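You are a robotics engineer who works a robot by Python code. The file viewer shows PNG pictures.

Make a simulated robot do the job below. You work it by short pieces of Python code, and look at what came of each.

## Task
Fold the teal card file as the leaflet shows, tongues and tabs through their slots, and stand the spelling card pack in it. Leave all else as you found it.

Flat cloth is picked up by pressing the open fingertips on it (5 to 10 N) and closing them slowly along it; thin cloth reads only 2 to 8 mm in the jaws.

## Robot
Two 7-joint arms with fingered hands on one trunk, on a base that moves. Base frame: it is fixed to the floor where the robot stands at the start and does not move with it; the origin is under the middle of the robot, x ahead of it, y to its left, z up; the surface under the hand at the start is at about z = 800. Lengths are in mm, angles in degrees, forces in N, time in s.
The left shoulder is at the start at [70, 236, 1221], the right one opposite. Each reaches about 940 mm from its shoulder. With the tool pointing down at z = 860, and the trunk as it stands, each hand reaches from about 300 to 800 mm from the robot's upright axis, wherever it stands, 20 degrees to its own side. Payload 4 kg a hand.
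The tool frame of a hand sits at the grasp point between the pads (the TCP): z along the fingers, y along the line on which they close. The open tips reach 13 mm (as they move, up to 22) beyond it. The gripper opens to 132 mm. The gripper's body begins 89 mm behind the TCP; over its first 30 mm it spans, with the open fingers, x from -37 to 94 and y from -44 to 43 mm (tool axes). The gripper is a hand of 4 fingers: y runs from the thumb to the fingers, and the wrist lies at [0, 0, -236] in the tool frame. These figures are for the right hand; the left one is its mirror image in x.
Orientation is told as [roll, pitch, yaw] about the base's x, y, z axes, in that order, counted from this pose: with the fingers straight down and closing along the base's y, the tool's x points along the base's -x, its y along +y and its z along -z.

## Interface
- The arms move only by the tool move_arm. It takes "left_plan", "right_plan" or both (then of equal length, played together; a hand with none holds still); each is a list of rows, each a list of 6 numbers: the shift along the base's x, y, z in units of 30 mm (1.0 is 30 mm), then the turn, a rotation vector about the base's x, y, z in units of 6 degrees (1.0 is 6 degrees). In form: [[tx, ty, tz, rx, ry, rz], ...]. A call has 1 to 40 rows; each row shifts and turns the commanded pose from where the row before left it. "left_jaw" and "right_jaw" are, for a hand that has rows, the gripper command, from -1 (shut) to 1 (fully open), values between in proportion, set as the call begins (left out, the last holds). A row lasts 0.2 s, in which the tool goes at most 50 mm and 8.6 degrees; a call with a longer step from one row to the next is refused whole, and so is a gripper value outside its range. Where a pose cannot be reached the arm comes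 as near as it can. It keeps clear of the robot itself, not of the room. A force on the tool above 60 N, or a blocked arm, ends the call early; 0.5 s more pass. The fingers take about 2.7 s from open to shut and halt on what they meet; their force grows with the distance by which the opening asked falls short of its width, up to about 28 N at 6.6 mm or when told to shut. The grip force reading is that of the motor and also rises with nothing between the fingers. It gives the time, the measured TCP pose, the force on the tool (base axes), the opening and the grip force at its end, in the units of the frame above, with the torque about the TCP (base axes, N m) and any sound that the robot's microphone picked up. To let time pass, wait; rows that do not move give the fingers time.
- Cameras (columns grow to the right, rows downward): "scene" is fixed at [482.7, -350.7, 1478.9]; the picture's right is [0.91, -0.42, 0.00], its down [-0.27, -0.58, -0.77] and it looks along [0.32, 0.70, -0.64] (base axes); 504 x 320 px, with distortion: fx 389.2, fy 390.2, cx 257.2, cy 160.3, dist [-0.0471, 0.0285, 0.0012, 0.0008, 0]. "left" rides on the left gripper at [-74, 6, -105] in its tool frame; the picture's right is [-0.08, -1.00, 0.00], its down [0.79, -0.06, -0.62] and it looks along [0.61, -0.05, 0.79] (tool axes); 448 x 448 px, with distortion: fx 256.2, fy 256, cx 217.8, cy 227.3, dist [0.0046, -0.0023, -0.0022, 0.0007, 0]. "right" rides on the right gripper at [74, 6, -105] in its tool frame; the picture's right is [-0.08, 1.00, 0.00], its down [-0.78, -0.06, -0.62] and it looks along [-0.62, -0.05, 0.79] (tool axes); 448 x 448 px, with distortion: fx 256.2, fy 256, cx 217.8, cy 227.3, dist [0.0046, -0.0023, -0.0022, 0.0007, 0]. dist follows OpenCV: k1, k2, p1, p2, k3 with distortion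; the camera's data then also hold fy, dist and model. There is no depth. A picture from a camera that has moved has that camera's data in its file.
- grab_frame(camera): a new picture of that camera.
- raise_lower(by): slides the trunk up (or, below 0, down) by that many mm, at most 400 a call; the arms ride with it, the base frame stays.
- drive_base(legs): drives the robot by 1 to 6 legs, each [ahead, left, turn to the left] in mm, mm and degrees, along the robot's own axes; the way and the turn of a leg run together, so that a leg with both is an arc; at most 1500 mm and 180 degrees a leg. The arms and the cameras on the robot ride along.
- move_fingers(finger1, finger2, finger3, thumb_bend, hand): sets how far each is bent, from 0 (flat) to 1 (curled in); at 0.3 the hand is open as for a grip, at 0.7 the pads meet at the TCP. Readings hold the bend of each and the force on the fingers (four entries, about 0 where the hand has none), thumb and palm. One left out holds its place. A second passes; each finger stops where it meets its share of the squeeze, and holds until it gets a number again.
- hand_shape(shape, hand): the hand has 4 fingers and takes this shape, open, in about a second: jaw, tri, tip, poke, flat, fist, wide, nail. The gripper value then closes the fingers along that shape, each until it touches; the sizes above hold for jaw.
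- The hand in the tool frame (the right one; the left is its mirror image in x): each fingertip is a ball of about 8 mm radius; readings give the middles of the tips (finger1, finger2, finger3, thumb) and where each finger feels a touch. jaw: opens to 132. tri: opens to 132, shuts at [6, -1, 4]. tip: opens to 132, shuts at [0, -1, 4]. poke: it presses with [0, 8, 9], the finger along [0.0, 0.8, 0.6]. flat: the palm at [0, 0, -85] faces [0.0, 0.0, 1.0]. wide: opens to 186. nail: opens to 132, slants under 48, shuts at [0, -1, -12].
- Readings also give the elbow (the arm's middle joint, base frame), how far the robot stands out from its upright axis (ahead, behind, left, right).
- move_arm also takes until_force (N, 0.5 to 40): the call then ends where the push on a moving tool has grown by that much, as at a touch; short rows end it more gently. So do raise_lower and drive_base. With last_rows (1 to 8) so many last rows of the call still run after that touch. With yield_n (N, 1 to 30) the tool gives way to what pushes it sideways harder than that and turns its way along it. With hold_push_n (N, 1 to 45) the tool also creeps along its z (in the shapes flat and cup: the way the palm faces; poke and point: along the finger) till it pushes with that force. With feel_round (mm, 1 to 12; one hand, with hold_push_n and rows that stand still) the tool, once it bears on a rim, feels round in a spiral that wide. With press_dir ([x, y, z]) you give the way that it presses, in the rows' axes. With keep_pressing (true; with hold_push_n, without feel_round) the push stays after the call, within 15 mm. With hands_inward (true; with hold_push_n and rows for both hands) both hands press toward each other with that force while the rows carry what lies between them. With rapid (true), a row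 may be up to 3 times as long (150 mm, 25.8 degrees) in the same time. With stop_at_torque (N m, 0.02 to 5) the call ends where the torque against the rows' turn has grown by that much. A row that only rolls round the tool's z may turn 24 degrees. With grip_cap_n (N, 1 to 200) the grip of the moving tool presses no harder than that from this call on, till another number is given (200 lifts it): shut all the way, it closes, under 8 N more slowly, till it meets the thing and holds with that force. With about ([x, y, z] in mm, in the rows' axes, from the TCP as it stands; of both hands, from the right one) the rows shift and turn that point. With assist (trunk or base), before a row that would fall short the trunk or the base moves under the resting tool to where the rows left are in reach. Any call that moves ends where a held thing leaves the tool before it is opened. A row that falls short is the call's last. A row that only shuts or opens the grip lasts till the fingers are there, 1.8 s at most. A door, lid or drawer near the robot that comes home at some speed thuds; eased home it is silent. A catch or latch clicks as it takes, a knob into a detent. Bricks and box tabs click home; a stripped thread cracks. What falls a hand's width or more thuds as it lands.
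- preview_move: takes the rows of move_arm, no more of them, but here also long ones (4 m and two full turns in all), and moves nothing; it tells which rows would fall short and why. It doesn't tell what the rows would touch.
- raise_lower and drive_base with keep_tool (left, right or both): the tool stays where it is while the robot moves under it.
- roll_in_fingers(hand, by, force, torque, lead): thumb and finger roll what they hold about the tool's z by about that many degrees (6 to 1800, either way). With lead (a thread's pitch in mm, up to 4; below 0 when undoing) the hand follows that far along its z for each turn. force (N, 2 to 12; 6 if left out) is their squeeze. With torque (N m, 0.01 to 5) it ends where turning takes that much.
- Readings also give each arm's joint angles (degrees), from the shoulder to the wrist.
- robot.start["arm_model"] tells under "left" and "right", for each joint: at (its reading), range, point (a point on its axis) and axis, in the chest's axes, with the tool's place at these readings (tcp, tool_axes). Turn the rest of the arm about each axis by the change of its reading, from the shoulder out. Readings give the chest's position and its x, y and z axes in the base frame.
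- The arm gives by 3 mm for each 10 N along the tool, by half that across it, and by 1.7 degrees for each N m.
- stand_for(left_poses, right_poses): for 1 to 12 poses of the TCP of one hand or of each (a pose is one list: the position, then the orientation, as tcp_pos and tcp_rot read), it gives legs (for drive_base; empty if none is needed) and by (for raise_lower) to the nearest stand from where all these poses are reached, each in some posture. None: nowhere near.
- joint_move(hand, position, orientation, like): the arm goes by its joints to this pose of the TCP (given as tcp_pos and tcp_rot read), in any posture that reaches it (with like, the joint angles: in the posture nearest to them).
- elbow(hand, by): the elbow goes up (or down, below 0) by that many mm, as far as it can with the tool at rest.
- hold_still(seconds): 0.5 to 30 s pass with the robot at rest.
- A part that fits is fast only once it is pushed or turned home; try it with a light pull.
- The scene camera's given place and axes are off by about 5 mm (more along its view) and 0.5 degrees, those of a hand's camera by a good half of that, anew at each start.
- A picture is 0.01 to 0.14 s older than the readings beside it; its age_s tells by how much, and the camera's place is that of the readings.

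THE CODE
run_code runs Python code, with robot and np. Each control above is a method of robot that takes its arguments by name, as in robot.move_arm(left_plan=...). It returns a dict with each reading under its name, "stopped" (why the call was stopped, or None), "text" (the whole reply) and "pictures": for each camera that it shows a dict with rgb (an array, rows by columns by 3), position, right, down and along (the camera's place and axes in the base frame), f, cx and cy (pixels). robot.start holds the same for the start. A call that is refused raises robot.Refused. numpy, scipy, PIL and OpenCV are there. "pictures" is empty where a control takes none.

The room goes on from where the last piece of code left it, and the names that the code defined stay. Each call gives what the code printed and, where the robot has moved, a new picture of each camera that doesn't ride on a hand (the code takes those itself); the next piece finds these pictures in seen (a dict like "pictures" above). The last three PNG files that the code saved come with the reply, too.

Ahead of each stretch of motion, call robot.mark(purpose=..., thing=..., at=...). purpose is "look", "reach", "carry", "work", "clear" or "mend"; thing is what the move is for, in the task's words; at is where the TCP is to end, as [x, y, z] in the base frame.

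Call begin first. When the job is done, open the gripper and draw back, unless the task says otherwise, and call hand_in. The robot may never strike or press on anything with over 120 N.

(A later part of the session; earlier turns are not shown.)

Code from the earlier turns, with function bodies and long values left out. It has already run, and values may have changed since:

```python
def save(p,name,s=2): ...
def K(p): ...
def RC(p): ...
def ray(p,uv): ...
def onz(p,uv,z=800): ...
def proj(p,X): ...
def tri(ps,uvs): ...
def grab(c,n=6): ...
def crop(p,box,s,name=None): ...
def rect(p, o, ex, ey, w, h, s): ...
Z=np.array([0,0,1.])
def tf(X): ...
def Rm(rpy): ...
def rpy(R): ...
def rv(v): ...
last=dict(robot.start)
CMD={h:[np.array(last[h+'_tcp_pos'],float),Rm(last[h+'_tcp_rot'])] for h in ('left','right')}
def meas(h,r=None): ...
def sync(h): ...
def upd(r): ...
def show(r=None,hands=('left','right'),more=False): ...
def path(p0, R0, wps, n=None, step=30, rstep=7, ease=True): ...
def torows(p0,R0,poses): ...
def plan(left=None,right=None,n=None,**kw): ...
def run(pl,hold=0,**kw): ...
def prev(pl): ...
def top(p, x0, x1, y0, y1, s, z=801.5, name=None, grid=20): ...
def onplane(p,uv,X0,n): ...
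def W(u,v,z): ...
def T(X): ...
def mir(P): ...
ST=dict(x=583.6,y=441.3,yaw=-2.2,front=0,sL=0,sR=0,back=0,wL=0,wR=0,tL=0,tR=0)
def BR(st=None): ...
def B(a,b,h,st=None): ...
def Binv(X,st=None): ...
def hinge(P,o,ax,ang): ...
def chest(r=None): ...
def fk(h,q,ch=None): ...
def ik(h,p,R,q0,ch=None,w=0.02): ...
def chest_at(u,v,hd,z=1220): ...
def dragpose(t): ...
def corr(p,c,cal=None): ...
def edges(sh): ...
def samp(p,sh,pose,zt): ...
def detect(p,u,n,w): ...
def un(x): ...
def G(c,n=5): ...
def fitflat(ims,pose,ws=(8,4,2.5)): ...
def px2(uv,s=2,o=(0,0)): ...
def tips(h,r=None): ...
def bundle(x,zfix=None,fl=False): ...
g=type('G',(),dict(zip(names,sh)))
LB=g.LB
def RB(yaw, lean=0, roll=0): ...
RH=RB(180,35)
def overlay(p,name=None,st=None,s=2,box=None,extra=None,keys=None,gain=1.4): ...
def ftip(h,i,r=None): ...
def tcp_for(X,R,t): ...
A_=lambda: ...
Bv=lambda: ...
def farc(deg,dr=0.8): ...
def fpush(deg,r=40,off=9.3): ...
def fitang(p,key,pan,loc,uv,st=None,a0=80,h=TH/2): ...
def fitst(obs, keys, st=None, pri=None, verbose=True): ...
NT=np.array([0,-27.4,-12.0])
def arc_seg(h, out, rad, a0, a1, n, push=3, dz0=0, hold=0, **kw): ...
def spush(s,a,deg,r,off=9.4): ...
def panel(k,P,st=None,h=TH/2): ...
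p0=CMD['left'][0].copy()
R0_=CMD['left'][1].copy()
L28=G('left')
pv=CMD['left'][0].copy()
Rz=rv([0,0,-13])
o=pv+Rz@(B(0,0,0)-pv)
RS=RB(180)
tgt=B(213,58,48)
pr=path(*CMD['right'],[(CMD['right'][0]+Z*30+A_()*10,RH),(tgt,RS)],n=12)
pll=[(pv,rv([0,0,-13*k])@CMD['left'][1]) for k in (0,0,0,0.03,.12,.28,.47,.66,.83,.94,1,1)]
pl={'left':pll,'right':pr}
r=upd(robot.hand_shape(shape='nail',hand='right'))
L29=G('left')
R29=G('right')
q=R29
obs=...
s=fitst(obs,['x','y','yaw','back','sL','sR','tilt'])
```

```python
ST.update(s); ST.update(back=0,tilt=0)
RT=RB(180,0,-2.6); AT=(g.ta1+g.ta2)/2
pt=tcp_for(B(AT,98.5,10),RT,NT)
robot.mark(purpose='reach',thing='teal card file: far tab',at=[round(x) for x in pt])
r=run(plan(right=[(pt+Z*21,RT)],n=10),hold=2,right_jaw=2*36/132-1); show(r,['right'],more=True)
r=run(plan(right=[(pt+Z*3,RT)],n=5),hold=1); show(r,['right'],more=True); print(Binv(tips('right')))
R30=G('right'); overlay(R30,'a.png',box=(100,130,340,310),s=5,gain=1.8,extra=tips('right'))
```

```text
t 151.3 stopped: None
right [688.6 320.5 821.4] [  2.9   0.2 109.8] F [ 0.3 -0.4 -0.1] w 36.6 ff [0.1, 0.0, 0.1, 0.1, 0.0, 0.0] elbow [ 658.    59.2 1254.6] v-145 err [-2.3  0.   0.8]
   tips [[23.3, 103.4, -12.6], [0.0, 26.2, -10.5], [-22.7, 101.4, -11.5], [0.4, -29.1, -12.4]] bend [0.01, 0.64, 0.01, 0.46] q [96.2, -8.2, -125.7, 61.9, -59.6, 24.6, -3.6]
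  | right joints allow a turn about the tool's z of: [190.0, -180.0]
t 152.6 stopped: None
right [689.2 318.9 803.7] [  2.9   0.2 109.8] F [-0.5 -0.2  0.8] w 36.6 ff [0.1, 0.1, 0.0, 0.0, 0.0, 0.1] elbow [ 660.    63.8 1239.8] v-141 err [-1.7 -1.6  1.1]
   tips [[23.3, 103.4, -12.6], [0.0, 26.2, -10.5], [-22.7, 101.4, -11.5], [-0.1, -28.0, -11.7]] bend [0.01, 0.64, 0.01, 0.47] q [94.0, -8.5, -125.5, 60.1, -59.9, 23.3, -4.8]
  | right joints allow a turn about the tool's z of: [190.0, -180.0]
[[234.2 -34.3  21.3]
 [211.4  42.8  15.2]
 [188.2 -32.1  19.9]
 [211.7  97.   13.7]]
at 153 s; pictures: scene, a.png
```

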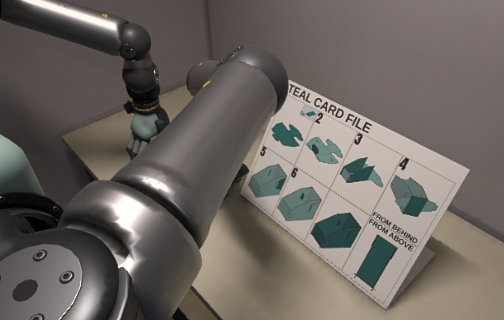

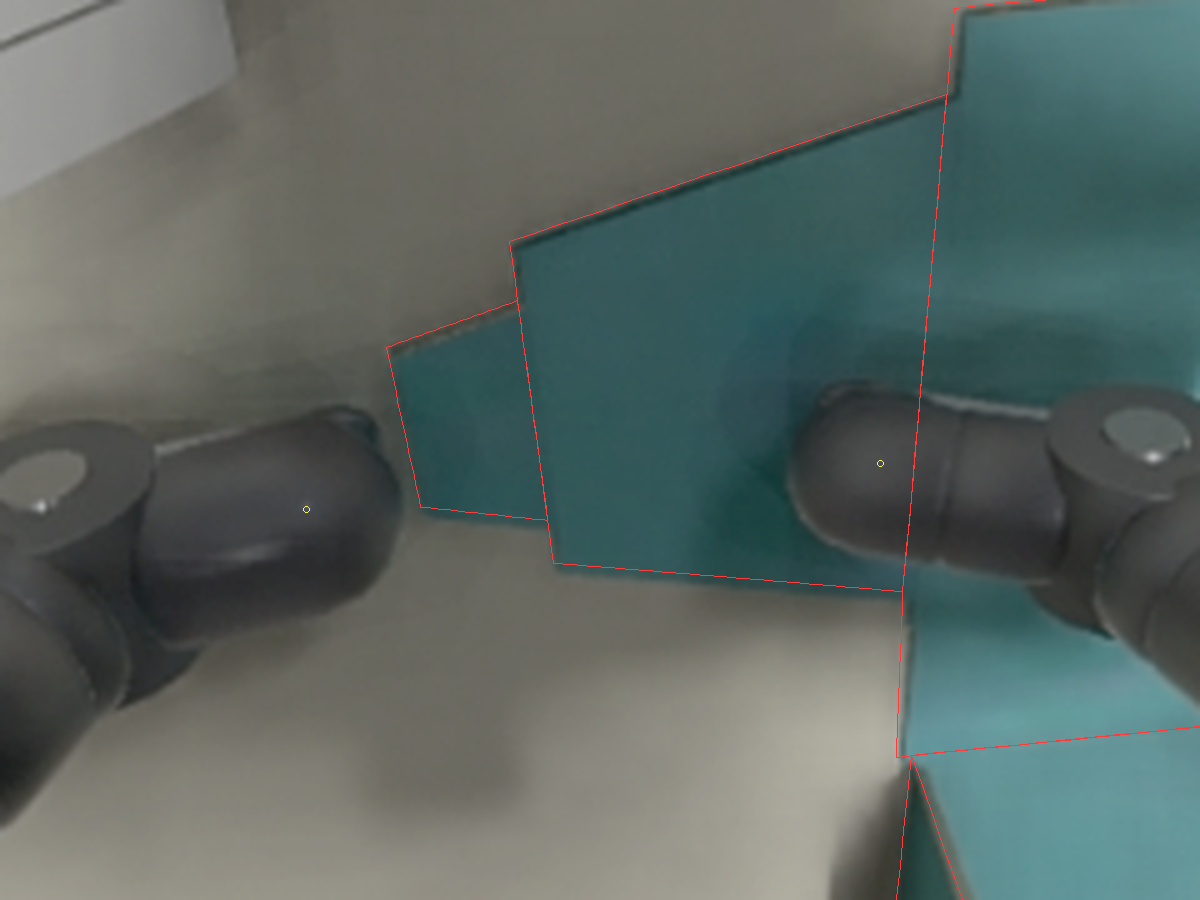

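```python
p0,R0_=CMD['right'][0].copy(),CMD['right'][1].copy()
r=run({'right':[(p0-Z*1.5,R0_),(p0-Z*3,R0_)]})
r=run({'right':[tuple(CMD['right'])]*4},hold_push_n=3.5); show(r,more=False); print(Binv(tips('right')))
robot.mark(purpose='work',thing='teal card file: crease the far tab',at=[round(x) for x in CMD['right'][0]-Bv()*28+Z*4])
p0,R0_=CMD['right'][0].copy(),CMD['right'][1].copy()
r=run({'right':[(p0-Bv()*d,R0_) for d in (1.5,3,4,4.8)]},hold=1,hold_push_n=3.5); show(r); print(Binv(tips('right')))
R30=G('right'); overlay(R30,'a.png',box=(130,160,270,270),s=8,gain=1.8)
```

```text
t 154.3 stopped: None
left [567.9 451.1 852.2] [  0.4   0.  110.8] F [-0.2 -0.3  6.9] w 58.8 ff [6.6, 6.2, 2.9, 0.1, 16.3, 0.1] elbow [ 316.   525.  1277.4] v403 err [ 0.  -0.3  0. ]
right [689.3 318.9 797.6] [  2.9   0.2 109.8] F [ 0.5 -0.2  3.8] w 37.1 ff [0.1, 1.7, 0.0, 0.1, 2.4, 0.1] elbow [ 656.3   63.4 1235.3] v-140 err [0. 0. 0.]
  | right joints allow a turn about the tool's z of: [200.0, -180.0]
[[234.2 -34.2  15.2]
 [211.4  42.9   9.1]
 [188.3 -32.   13.8]
 [212.2  96.5   9.5]]
t 155.6 stopped: None
left [567.7 451.3 852.1] [  0.4   0.  110.7] F [-0.7 -0.7  8.7] w 58.8 ff [6.9, 6.4, 3.4, 0.0, 16.3, 0.0] elbow [ 317.   524.  1276.7] v402 err [-0.2 -0.1 -0.1]
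right [686.4 316.4 799.2] [  2.7   0.2 109.8] F [ 3.5 -0.2  3.8] w 36.8 ff [0.0, 0.6, 0.1, 0.1, 4.1, 0.1] elbow [ 653.8   60.9 1234.6] v-142 err [0. 0. 0.]
  | right joints allow a turn about the tool's z of: [190.0, -180.0]
[[235.6 -37.9  16.4]
 [212.8  39.3  10.6]
 [189.6 -35.6  15.1]
 [213.1  94.6   9.2]]
at 156 s; pictures: scene, a.png
```

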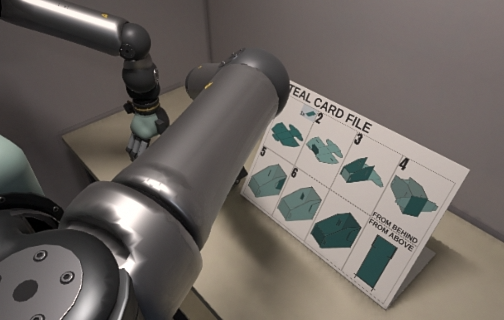

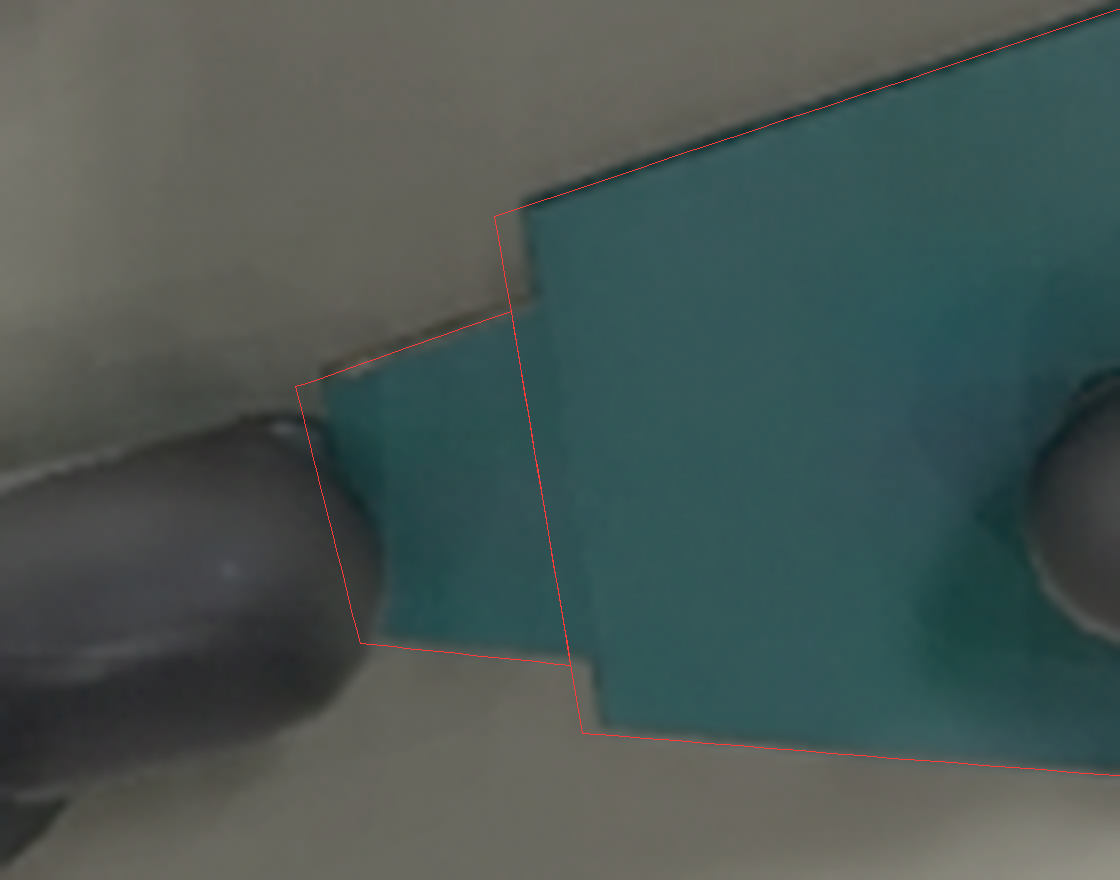

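```python
PT0=CMD['right'][0].copy(); RT0=CMD['right'][1].copy()
TABP=[(0.6,2.0),(1.1,4.3),(2.6,7.0),(4.8,9.3),(7.6,10.9),(10.6,11.7),(13.8,11.8),(15.8,11.4)]
r=run({'right':[(PT0-Bv()*i+Z*u,RT0) for i,u in TABP]},hold=1); show(r); print(Binv(tips('right')))
R31=G('right'); overlay(R31,'a.png',box=(130,160,270,270),s=8,gain=1.8,st=dict(ST,tL=100))
```

```text
t 158.1 stopped: None
left [567.3 450.7 851.9] [  0.5   0.  110.5] F [-2.3 -0.5  8.4] w 59.0 ff [7.2, 6.7, 4.1, 0.0, 16.4, 0.0] elbow [ 317.   524.  1276.7] v402 err [-0.6 -0.7 -0.3]
right [669.5 309.7 807.9] [  2.9   0.1 109.7] F [-0.2 -0.3  1.1] w 35.3 ff [0.1, 0.1, 0.0, 0.1, 0.1, 0.0] elbow [ 667.4   51.1 1244.8] v-155 err [-2.1 -1.3 -2.7]
  | right joints allow a turn about the tool's z of: [190.0, -190.0]
[[235.9 -56.   25.5]
 [213.2  21.2  19.4]
 [189.9 -53.7  24.2]
 [213.9  74.6  18.8]]
at 158 s; pictures: scene, a.png
```

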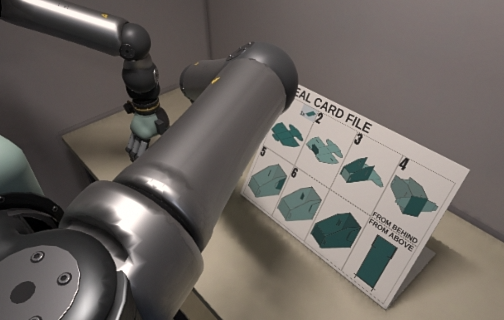

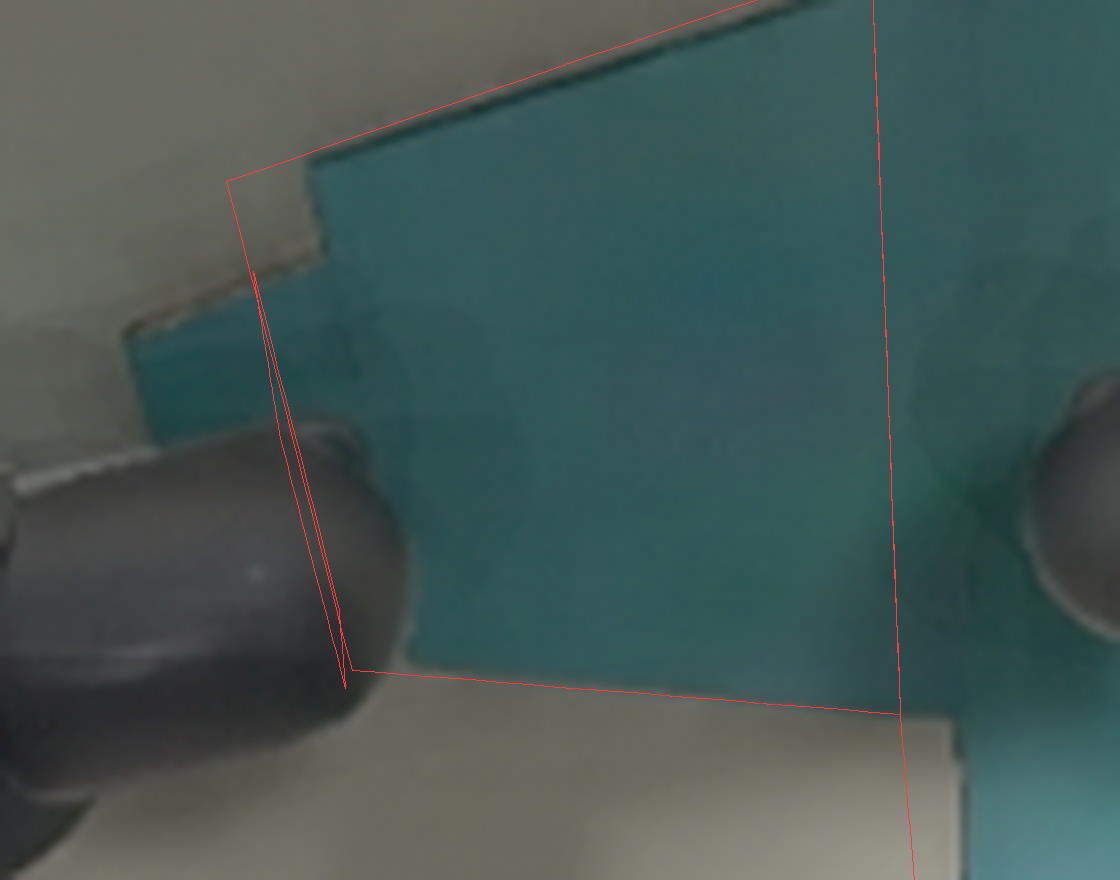

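```python
q=R31; o=(130,160)
crop(R31,(110,100,370,330),5,'a.png')
obs=[(q,'wL',(g.w2,g.wW,1.8),px2([309,165],8,o)),(q,'wL',(g.w1,g.wW,1.8),px2([410,663],8,o)),(q,'wL',(g.ta3,g.wW,1.8),px2([326,262],8,o)),(q,'tL',(g.ta2,g.taW,1.8),px2([125,343],8,o)),(q,'wL',(g.w0,g.bw,1.8),px2([952,719],8,o))]
L31=G('left')
overlay(L31,'b.png')
s=fitst(obs,['x','y','yaw','tL'],pri=np.array([.5,.5,.01,.001]))
```

```text
{'x': 551.9, 'y': 494.9, 'yaw': -71.2, 'tL': 8.7} res [-0.2  0.3 -0.2  0.2 -0.  -0.5  0.  -0.   0.5 -0.1]
at 158 s; pictures: a.png, b.png
```

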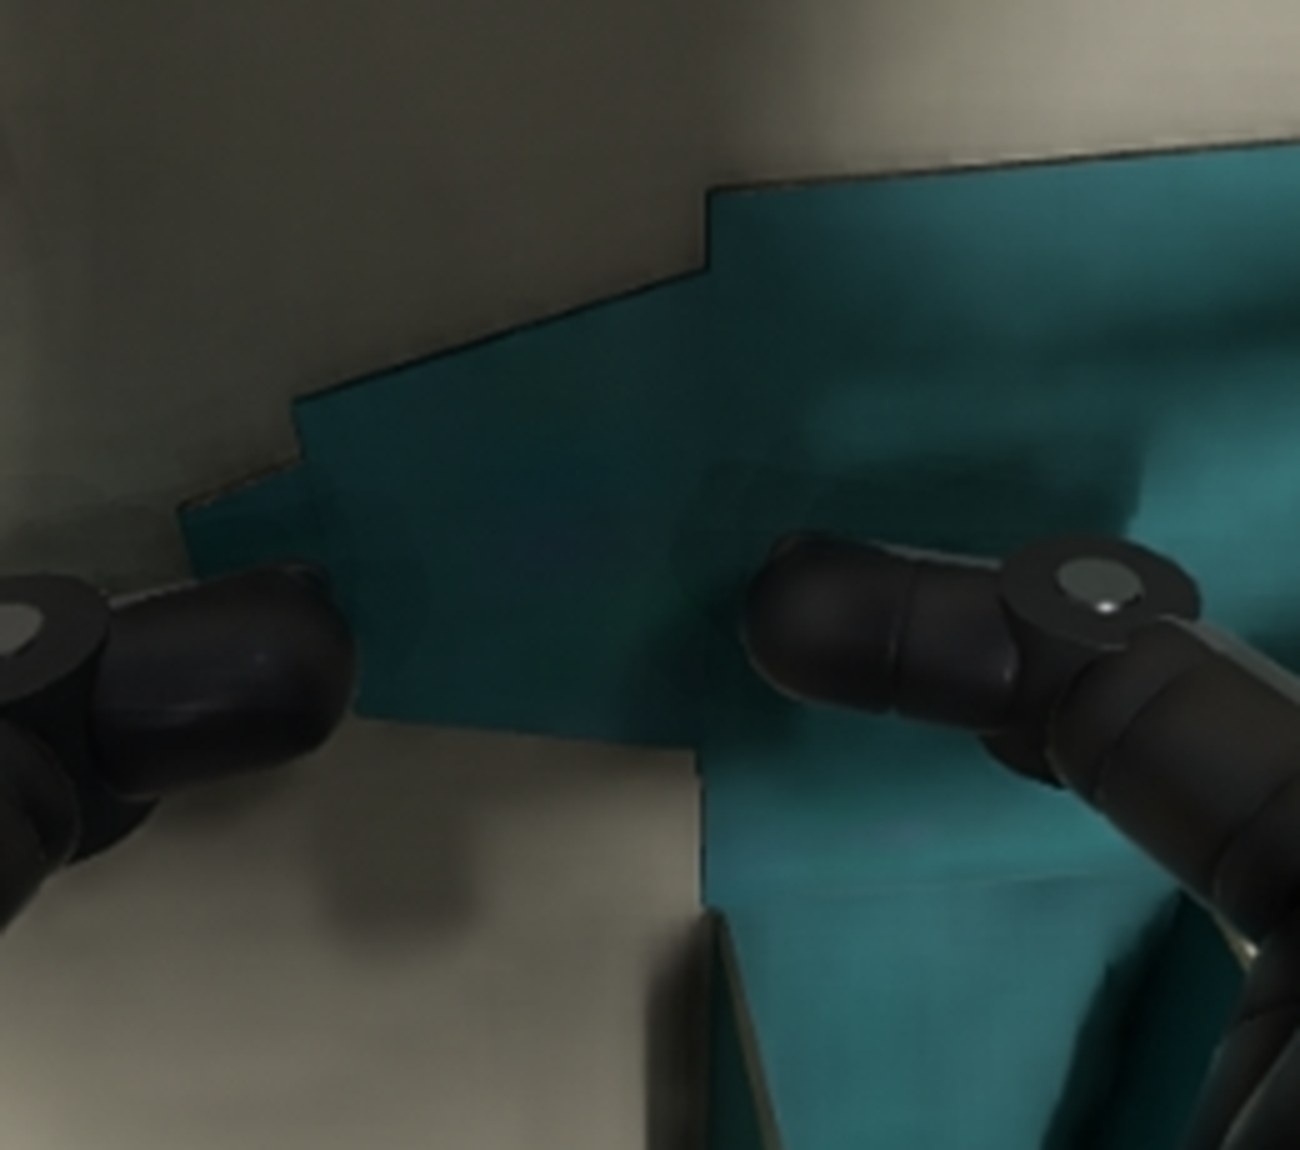

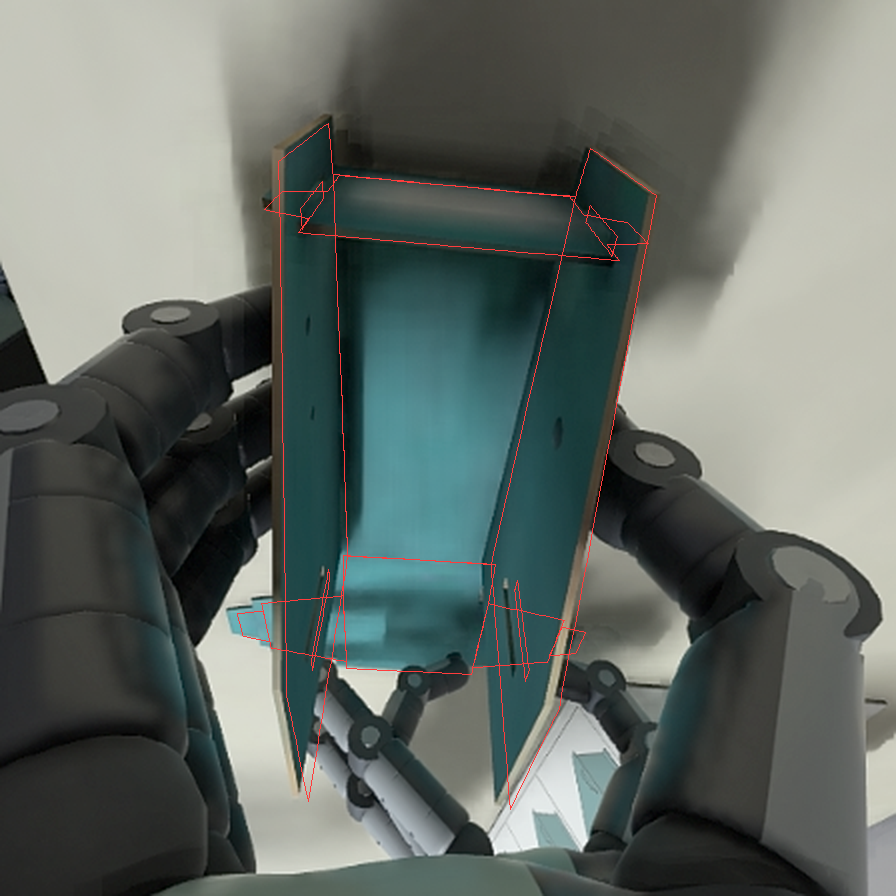

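```python
ST.update(s); sync('right'); RT=RB(180,0,-2.8)
t=Binv(tips('right'))[3]; print(t)
p0=CMD['right'][0].copy()
robot.mark(purpose='mend',thing='teal card file: far tab',at=[round(x) for x in p0+Bv()*14-Z*9.5])
da=A_()*(AT-t[0])
r=run({'right':[(p0+da+Bv()*b+Z*z,RT) for b,z in ((5,0),(13,-1),(18,-4),(18.5,-7.5),(18.5,-9.5),(18,-10.5))]},hold=1); show(r,['right']); print(Binv(tips('right'))[3])
R32=G('right'); overlay(R32,'a.png',box=(130,160,270,270),s=8,gain=1.8)
```

```text
[213.   79.4  18.8]
t 159.6 stopped: None
right [686.3 318.8 799.1] [  3.    0.2 109.3] F [0.8 0.9 0.7] w 35.3 ff [0.0, 0.6, 0.0, 0.0, 0.2, 0.0] elbow [ 656.9   58.4 1231.7] v-145 err [0.5 1.2 1.7]
  | right joints allow a turn about the tool's z of: [190.0, -180.0]
[209.9  98.3  10. ]
at 160 s; pictures: scene, a.png
```

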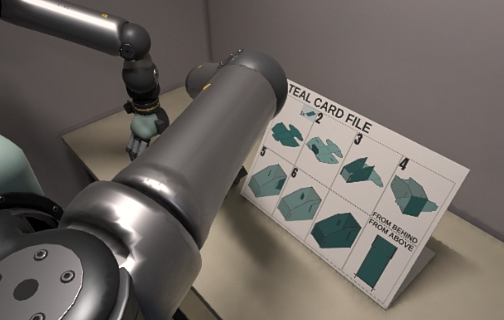

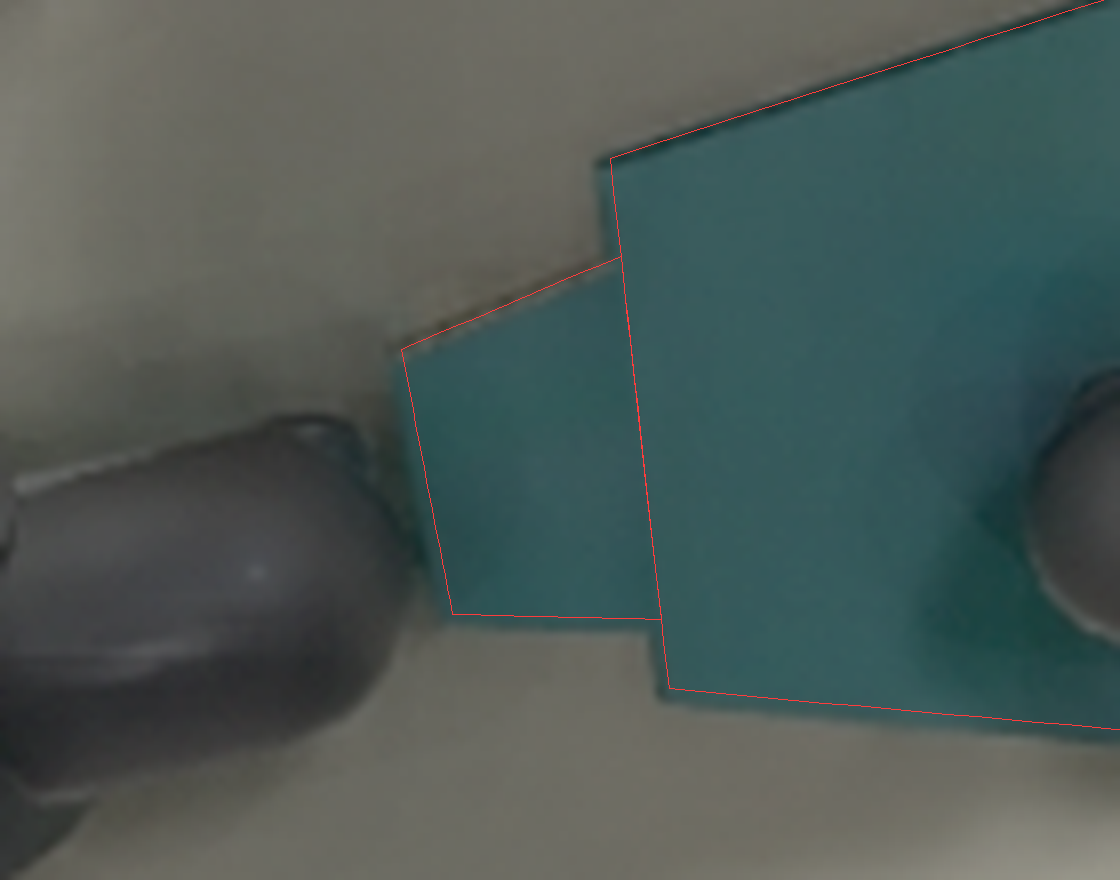

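```python
p0=CMD['right'][0].copy()
robot.mark(purpose='work',thing='teal card file: crease the far tab',at=[round(x) for x in p0-Bv()*28+Z*4])
r=run({'right':[(p0-Bv()*i+Z*z,RT) for i,z in ((1.5,-.4),(3,-.6),(4.2,-.6),(5,-.6))]},hold=1); show(r); print(Binv(tips('right'))[3])
R32=G('right',3); overlay(R32,'a.png',box=(130,160,270,270),s=8,gain=1.8)
PT0=CMD['right'][0].copy()
if last['right_finger forces'][4]>1.0:
    r=run({'right':[(PT0-Bv()*i+Z*u,RT) for i,u in ((0,2.5),(.5,4.8),(1.3,6.8),(2.2,8.3))]},hold=1); show(r); print(Binv(tips('right'))[3])
    R33=G('right',3); overlay(R33,'b.png',box=(130,160,270,270),s=8,gain=1.8,st=dict(ST,tL=40))
```

```text
t 161.1 stopped: None
left [567.4 450.7 852. ] [  0.5   0.  110.5] F [-0.4 -0.3  7.3] w 59.0 ff [7.1, 6.4, 4.1, 0.0, 16.7, 0.1] elbow [ 313.3  523.1 1277.2] v402 err [-0.5 -0.7 -0.2]
right [682.6 317.2 798.4] [  2.8   0.1 109.3] F [ 2.3 -1.   3.6] w 35.8 ff [0.1, 0.3, 0.0, 0.0, 4.2, 0.0] elbow [ 660.    59.1 1233.1] v-145 err [1.5 1.2 1.6]
  | right joints allow a turn about the tool's z of: [190.0, -180.0]
[209.6  94.6   8.2]
t 162.3 stopped: None
left [567.2 450.7 851.9] [  0.5   0.  110.4] F [-2.3 -0.2  8.5] w 59.0 ff [6.9, 6.6, 4.3, 0.1, 16.4, 0.0] elbow [ 315.   522.3 1282.4] v401 err [-0.7 -0.7 -0.3]
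right [680.6 316.5 807.4] [  2.8   0.3 109.2] F [ 2.6 -0.1 -0.2] w 35.9 ff [0.0, 0.0, 0.0, 0.1, 3.5, 0.1] elbow [ 660.1   58.4 1238.6] v-146 err [1.6 1.2 2.3]
  | right joints allow a turn about the tool's z of: [190.0, -190.0]
[209.6  92.5  17.2]
at 162 s; pictures: scene, a.png, b.png
```

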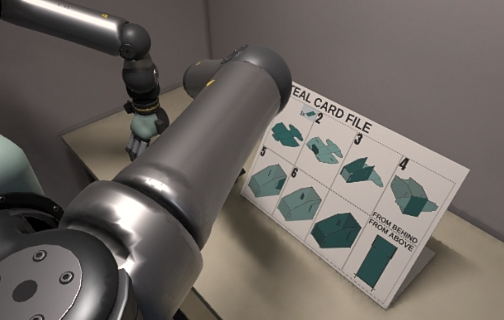

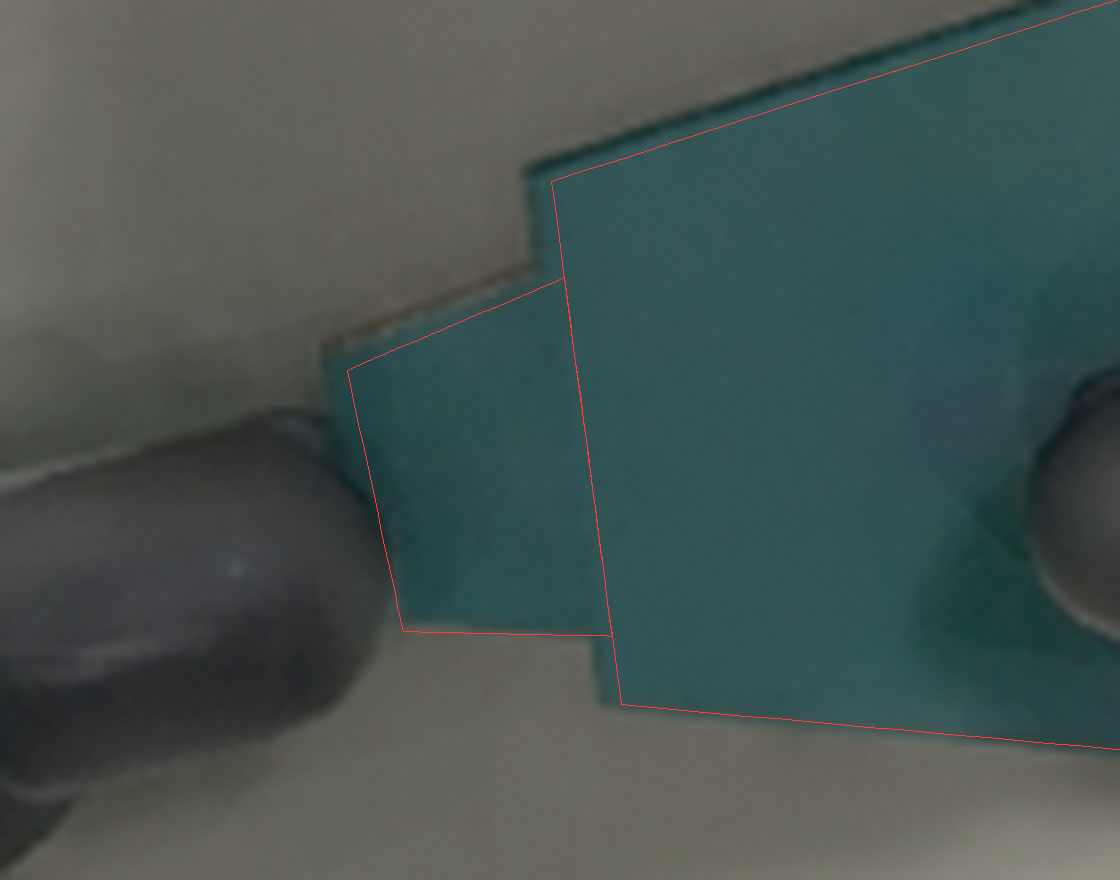

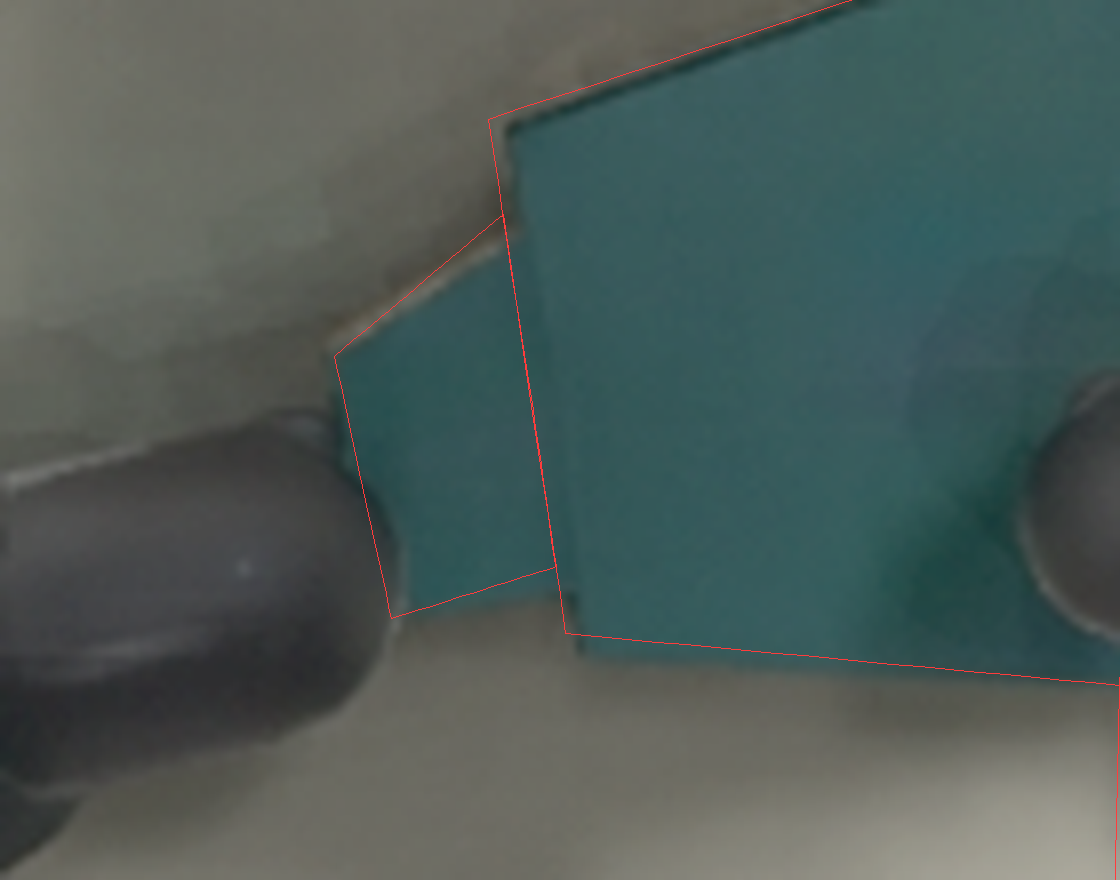

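```python
p0=CMD['right'][0].copy()
r=run({'right':[(p0-Bv()*i+Z*u,RT) for i,u in ((0.6,1.9),(1.8,3.5),(3.4,4.7),(5.4,5.4))]},hold=1); show(r); print(Binv(tips('right'))[3])
R34=G('right',3); overlay(R34,'a.png',box=(130,160,270,270),s=8,gain=1.8,st=dict(ST,tL=62))
```

```text
t 163.5 stopped: None
left [567.  450.8 851.9] [  0.5   0.1 110.3] F [-1.  -0.1  7.3] w 59.0 ff [6.9, 6.5, 4.2, 0.0, 16.3, 0.1] elbow [ 315.   522.3 1282.4] v401 err [-0.9 -0.6 -0.3]
right [674.5 314.5 811.7] [  2.8   0.2 109.3] F [ 0.3  0.9 -0.4] w 35.4 ff [0.0, 0.1, 0.0, 0.0, 1.6, 0.0] elbow [ 662.9   53.1 1244.6] v-152 err [0.6 0.9 1.2]
  | right joints allow a turn about the tool's z of: [190.0, -190.0]
[210.1  85.7  23.4]
at 164 s; pictures: scene, a.png
```

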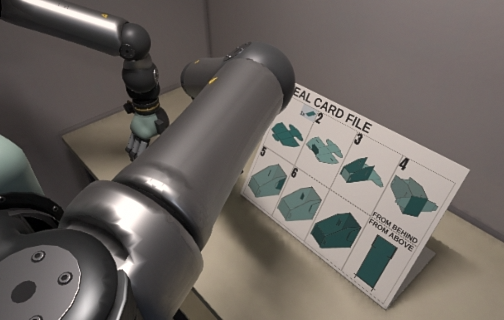

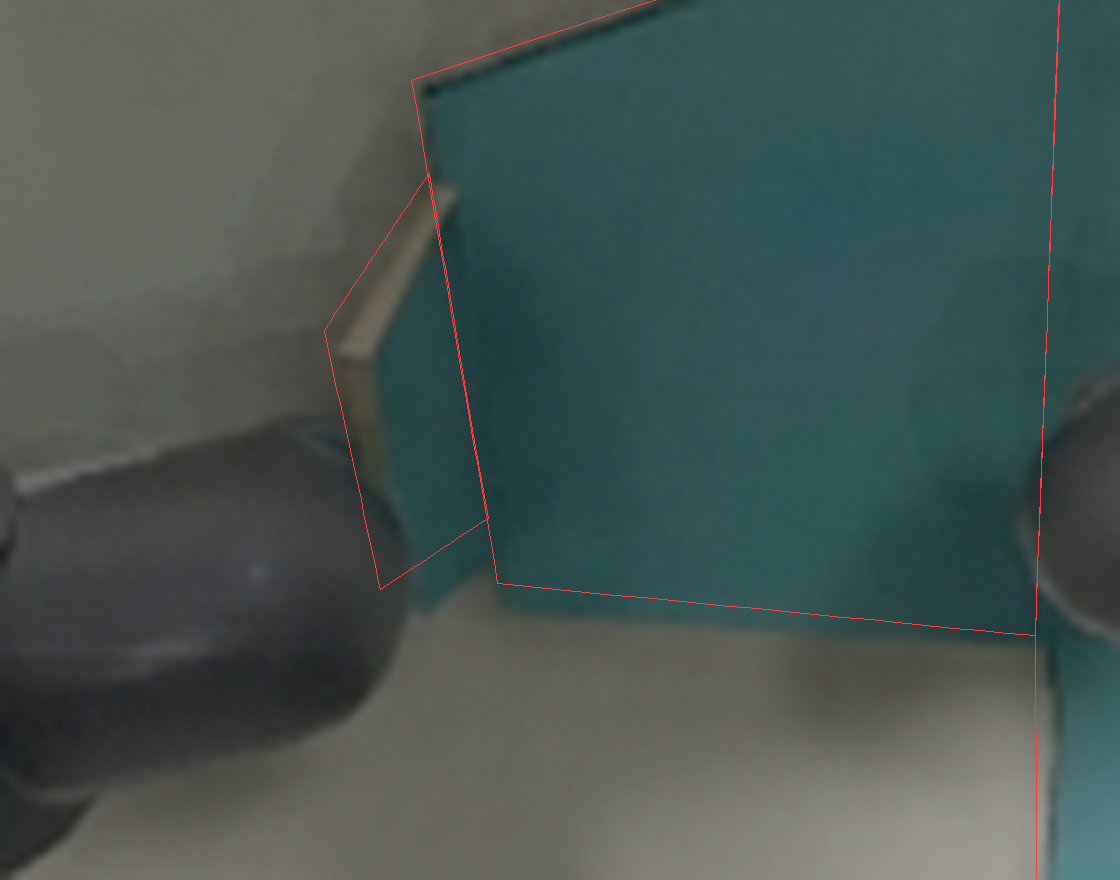

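```python
p0=CMD['right'][0].copy()
r=run({'right':[(p0-Bv()*i+Z*u,RT) for i,u in ((2.2,-.5),(4.8,-1.3),(7.5,-2),(10,-2.8),(12.2,-4.3),(14,-6.2))]})
r=run({'right':[(p0-Bv()*i+Z*u,RT) for i,u in ((15,-7.8),(15.5,-9.2),(15.6,-10.4),(15.6,-11.4),(15.6,-12.4))]},until_force=3.5); show(r); print(Binv(tips('right'))[3])
R35=G('right',3); overlay(R35,'a.png',box=(130,160,270,270),s=8,gain=1.8,st=dict(ST,tL=170))
```

```text
t 166.5 stopped: None
left [567.1 450.7 851.9] [  0.5   0.1 110.4] F [-0.7  0.1  7.3] w 59.0 ff [6.9, 6.6, 4.1, 0.0, 16.4, 0.0] elbow [ 314.   523.3 1276. ] v402 err [-0.8 -0.7 -0.3]
right [659.7 310.3 799.8] [  2.8   0.2 109.3] F [ 0.3 -0.4  1.8] w 36.1 ff [0.0, 0.0, 0.0, 0.1, 2.0, 0.1] elbow [ 663.7   51.2 1239.2] v-154 err [0.6 1.8 1.7]
  | right joints allow a turn about the tool's z of: [190.0, -190.0]
[209.   70.4  11. ]
at 167 s; pictures: scene, a.png
```

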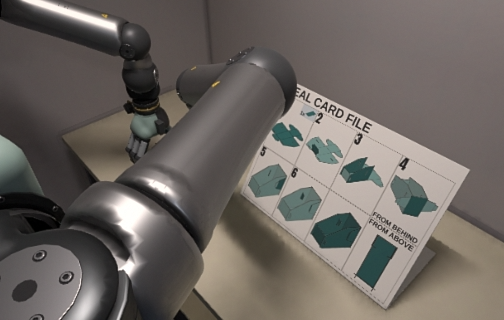

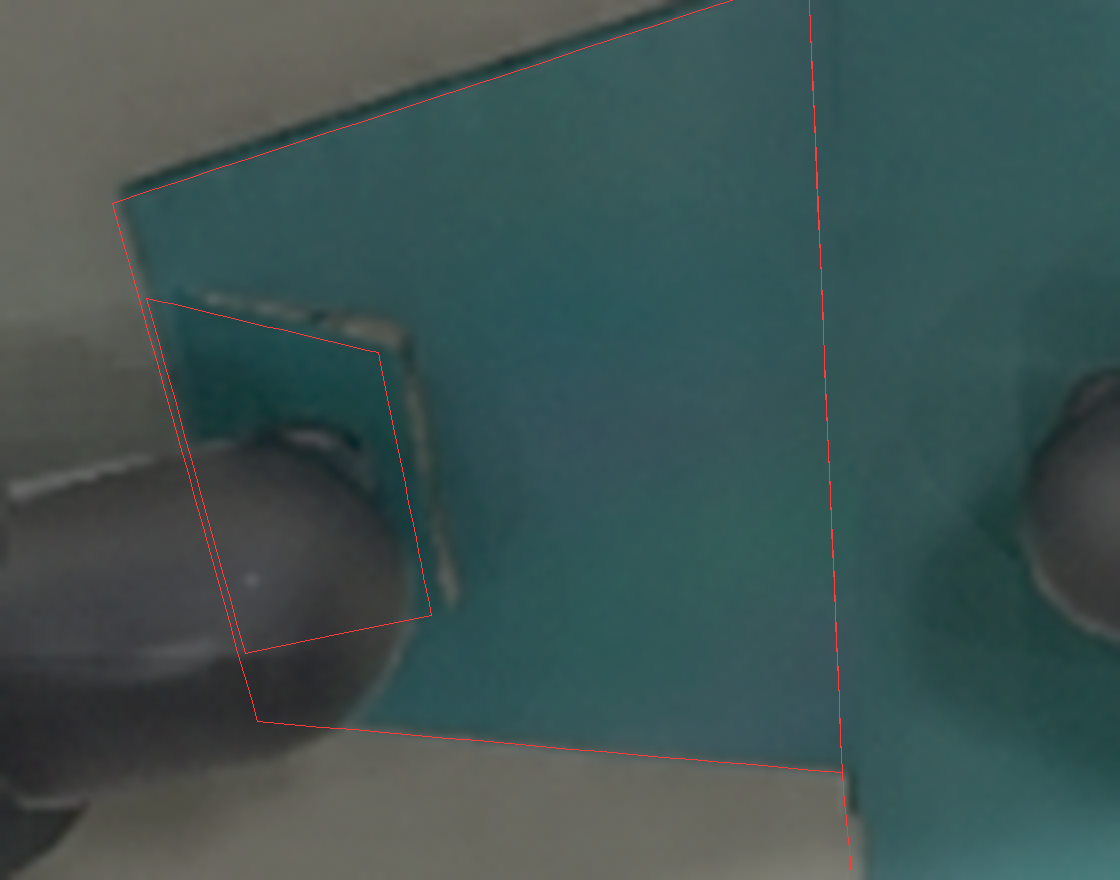

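```python
p0=CMD['right'][0].copy()
r=run({'right':[(p0-Z*1.2,RT)]},hold=1); show(r,['right'])
RN=RB(180,0,2.2); NFr=np.array([0,26.3,-10.8])
pt=tcp_for(B(AT,-99,10),RN,NFr)-np.array([0.8,1.3,1.2])
robot.mark(purpose='reach',thing='teal card file: near tab',at=[round(x) for x in pt])
r=run(plan(right=[(p0+Z*8+Bv()*2,RT),(p0+Z*18+Bv()*3,RT),(p0+Z*22-Bv()*20,RT),(pt+Z*16+Bv()*8,RN),(pt+Z*4,RN)],step=14),hold=1); show(r,['right']); print(Binv(tips('right'))[1])
R36=G('right'); overlay(R36,'a.png',s=3,gain=1.8,st=dict(ST,tL=93))
```

```text
t 167.1 stopped: None
right [661.1 310.2 799.8] [  2.8   0.1 109.2] F [ 0.9 -0.4  4.8] w 36.1 ff [0.1, 0.0, 0.1, 0.1, 4.9, 0.0] elbow [ 663.7   51.2 1239.2] v-154 err [2.  1.7 2.9]
  | right joints allow a turn about the tool's z of: [190.0, -190.0]
t 169.9 stopped: None
right [550.9 271.6 804.2] [ -2.    0.3 109.1] F [ 0.4 -0.1  0.8] w 35.8 ff [0.0, 0.1, 0.0, 0.1, 0.0, 0.1] elbow [ 668.8   47.8 1243.5] v-159 err [0.3 0.8 0.9]
  | right joints allow a turn about the tool's z of: [160.0, -160.0]
[211.1 -99.5  13.5]
at 170 s; pictures: scene, a.png
```

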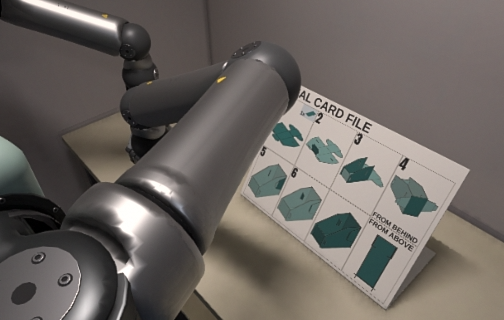

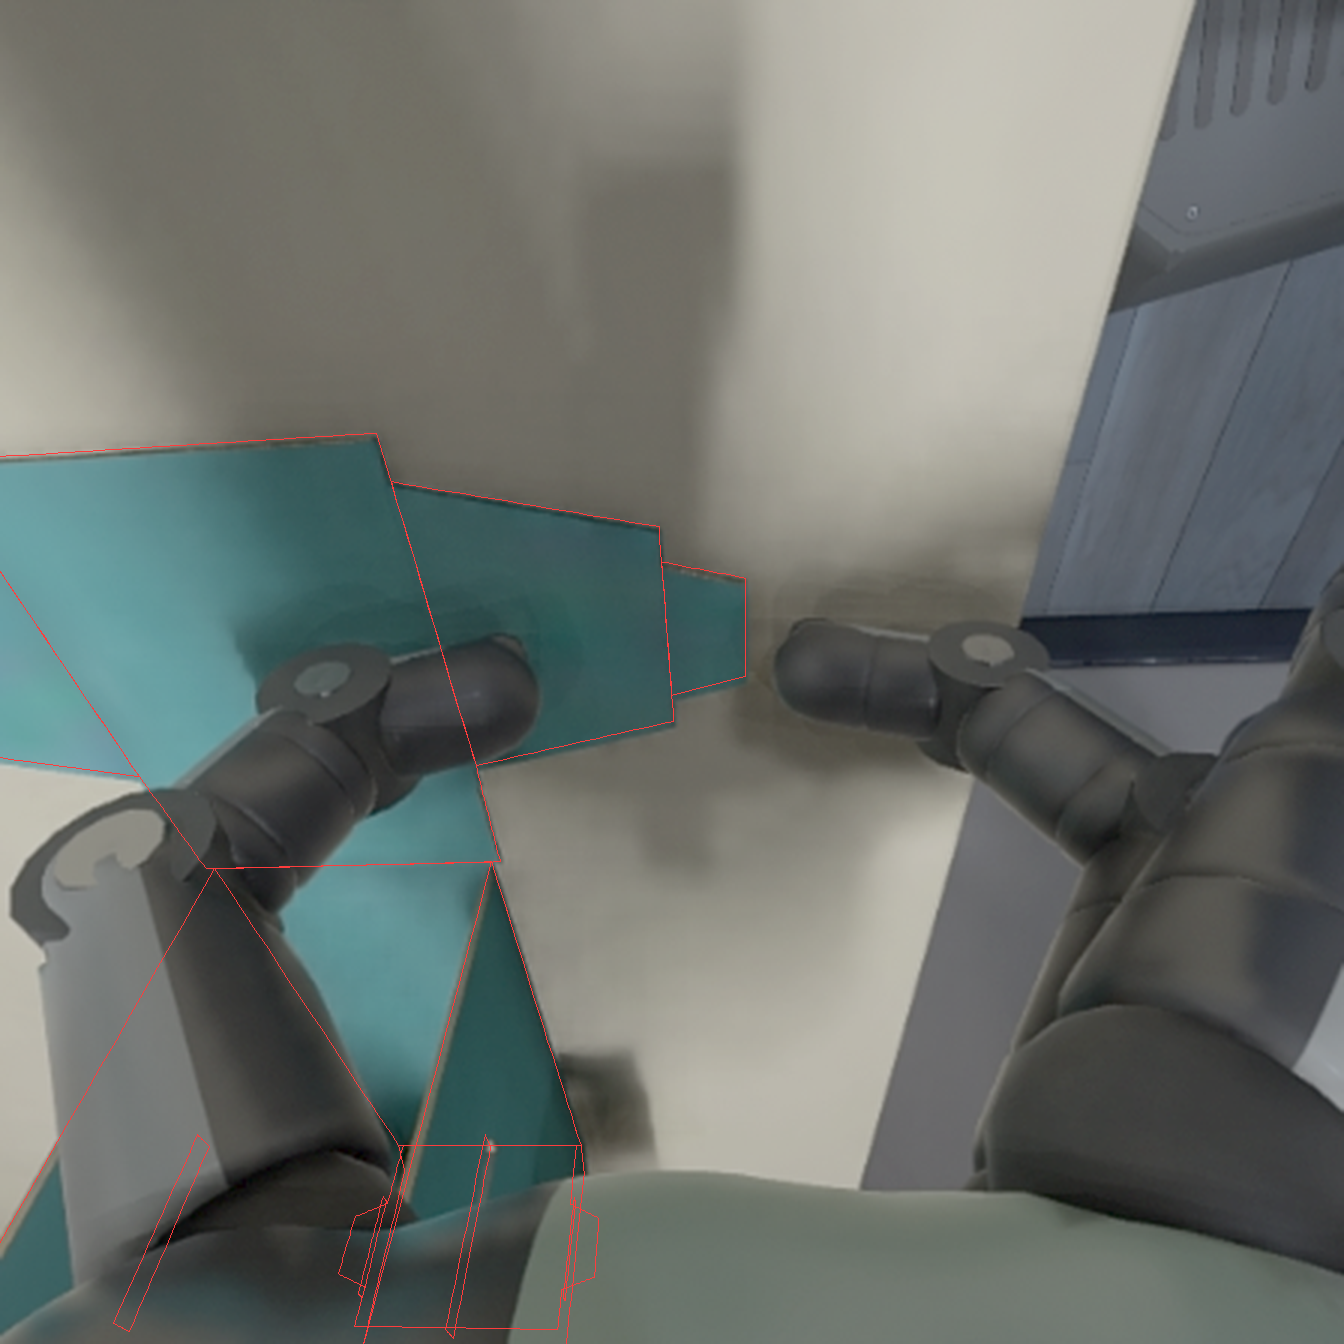

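```python
ST['tL']=93
p0=CMD['right'][0].copy()
r=run({'right':[(p0+Bv()*i+Z*z,RN) for i,z in ((1,-2.5),(2,-4.8),(2.5,-6.2))]},hold=1); show(r,['right']); print(Binv(tips('right'))[1])
p0=CMD['right'][0].copy(); dz=-1.0 if last['right_finger forces'][1]<1 else 0
robot.mark(purpose='work',thing='teal card file: crease the near tab',at=[round(x) for x in p0+Bv()*28+Z*4])
r=run({'right':[(p0+Bv()*i+Z*dz,RN) for i in (1.5,3,4.2,5)]},hold=1); show(r); print(Binv(tips('right'))[1])
R37=G('right',3); overlay(R37,'a.png',box=(180,160,320,270),s=8,gain=1.8)
```

```text
t 171.2 stopped: None
right [552.8 271.9 798.7] [ -1.9   0.3 109.1] F [ 0.2 -0.2  0.8] w 35.8 ff [0.0, 0.6, 0.0, 0.1, 1.0, 0.0] elbow [ 668.4   51.4 1241.2] v-155 err [-0.1  0.3  1.6]
  | right joints allow a turn about the tool's z of: [160.0, -160.0]
[211.4 -97.6   8. ]
t 172.3 stopped: None
left [567.4 450.7 851.8] [  0.3   0.2 110.7] F [-0.2  0.8  7.9] w 58.8 ff [6.8, 6.3, 3.9, 0.1, 17.0, 0.1] elbow [ 317.9  522.2 1281.1] v400 err [-0.5 -0.7 -0.4]
right [556.6 272.5 796.8] [ -1.9   0.2 109.2] F [-1.7 -1.   3. ] w 36.6 ff [0.1, 2.0, 0.0, 0.1, 1.6, 0.1] elbow [ 668.3   49.6 1245.1] v-157 err [-1.1 -0.7  0.7]
  | right joints allow a turn about the tool's z of: [160.0, -160.0]
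[212.2 -93.8   6.1]
at 172 s; pictures: scene, a.png
```

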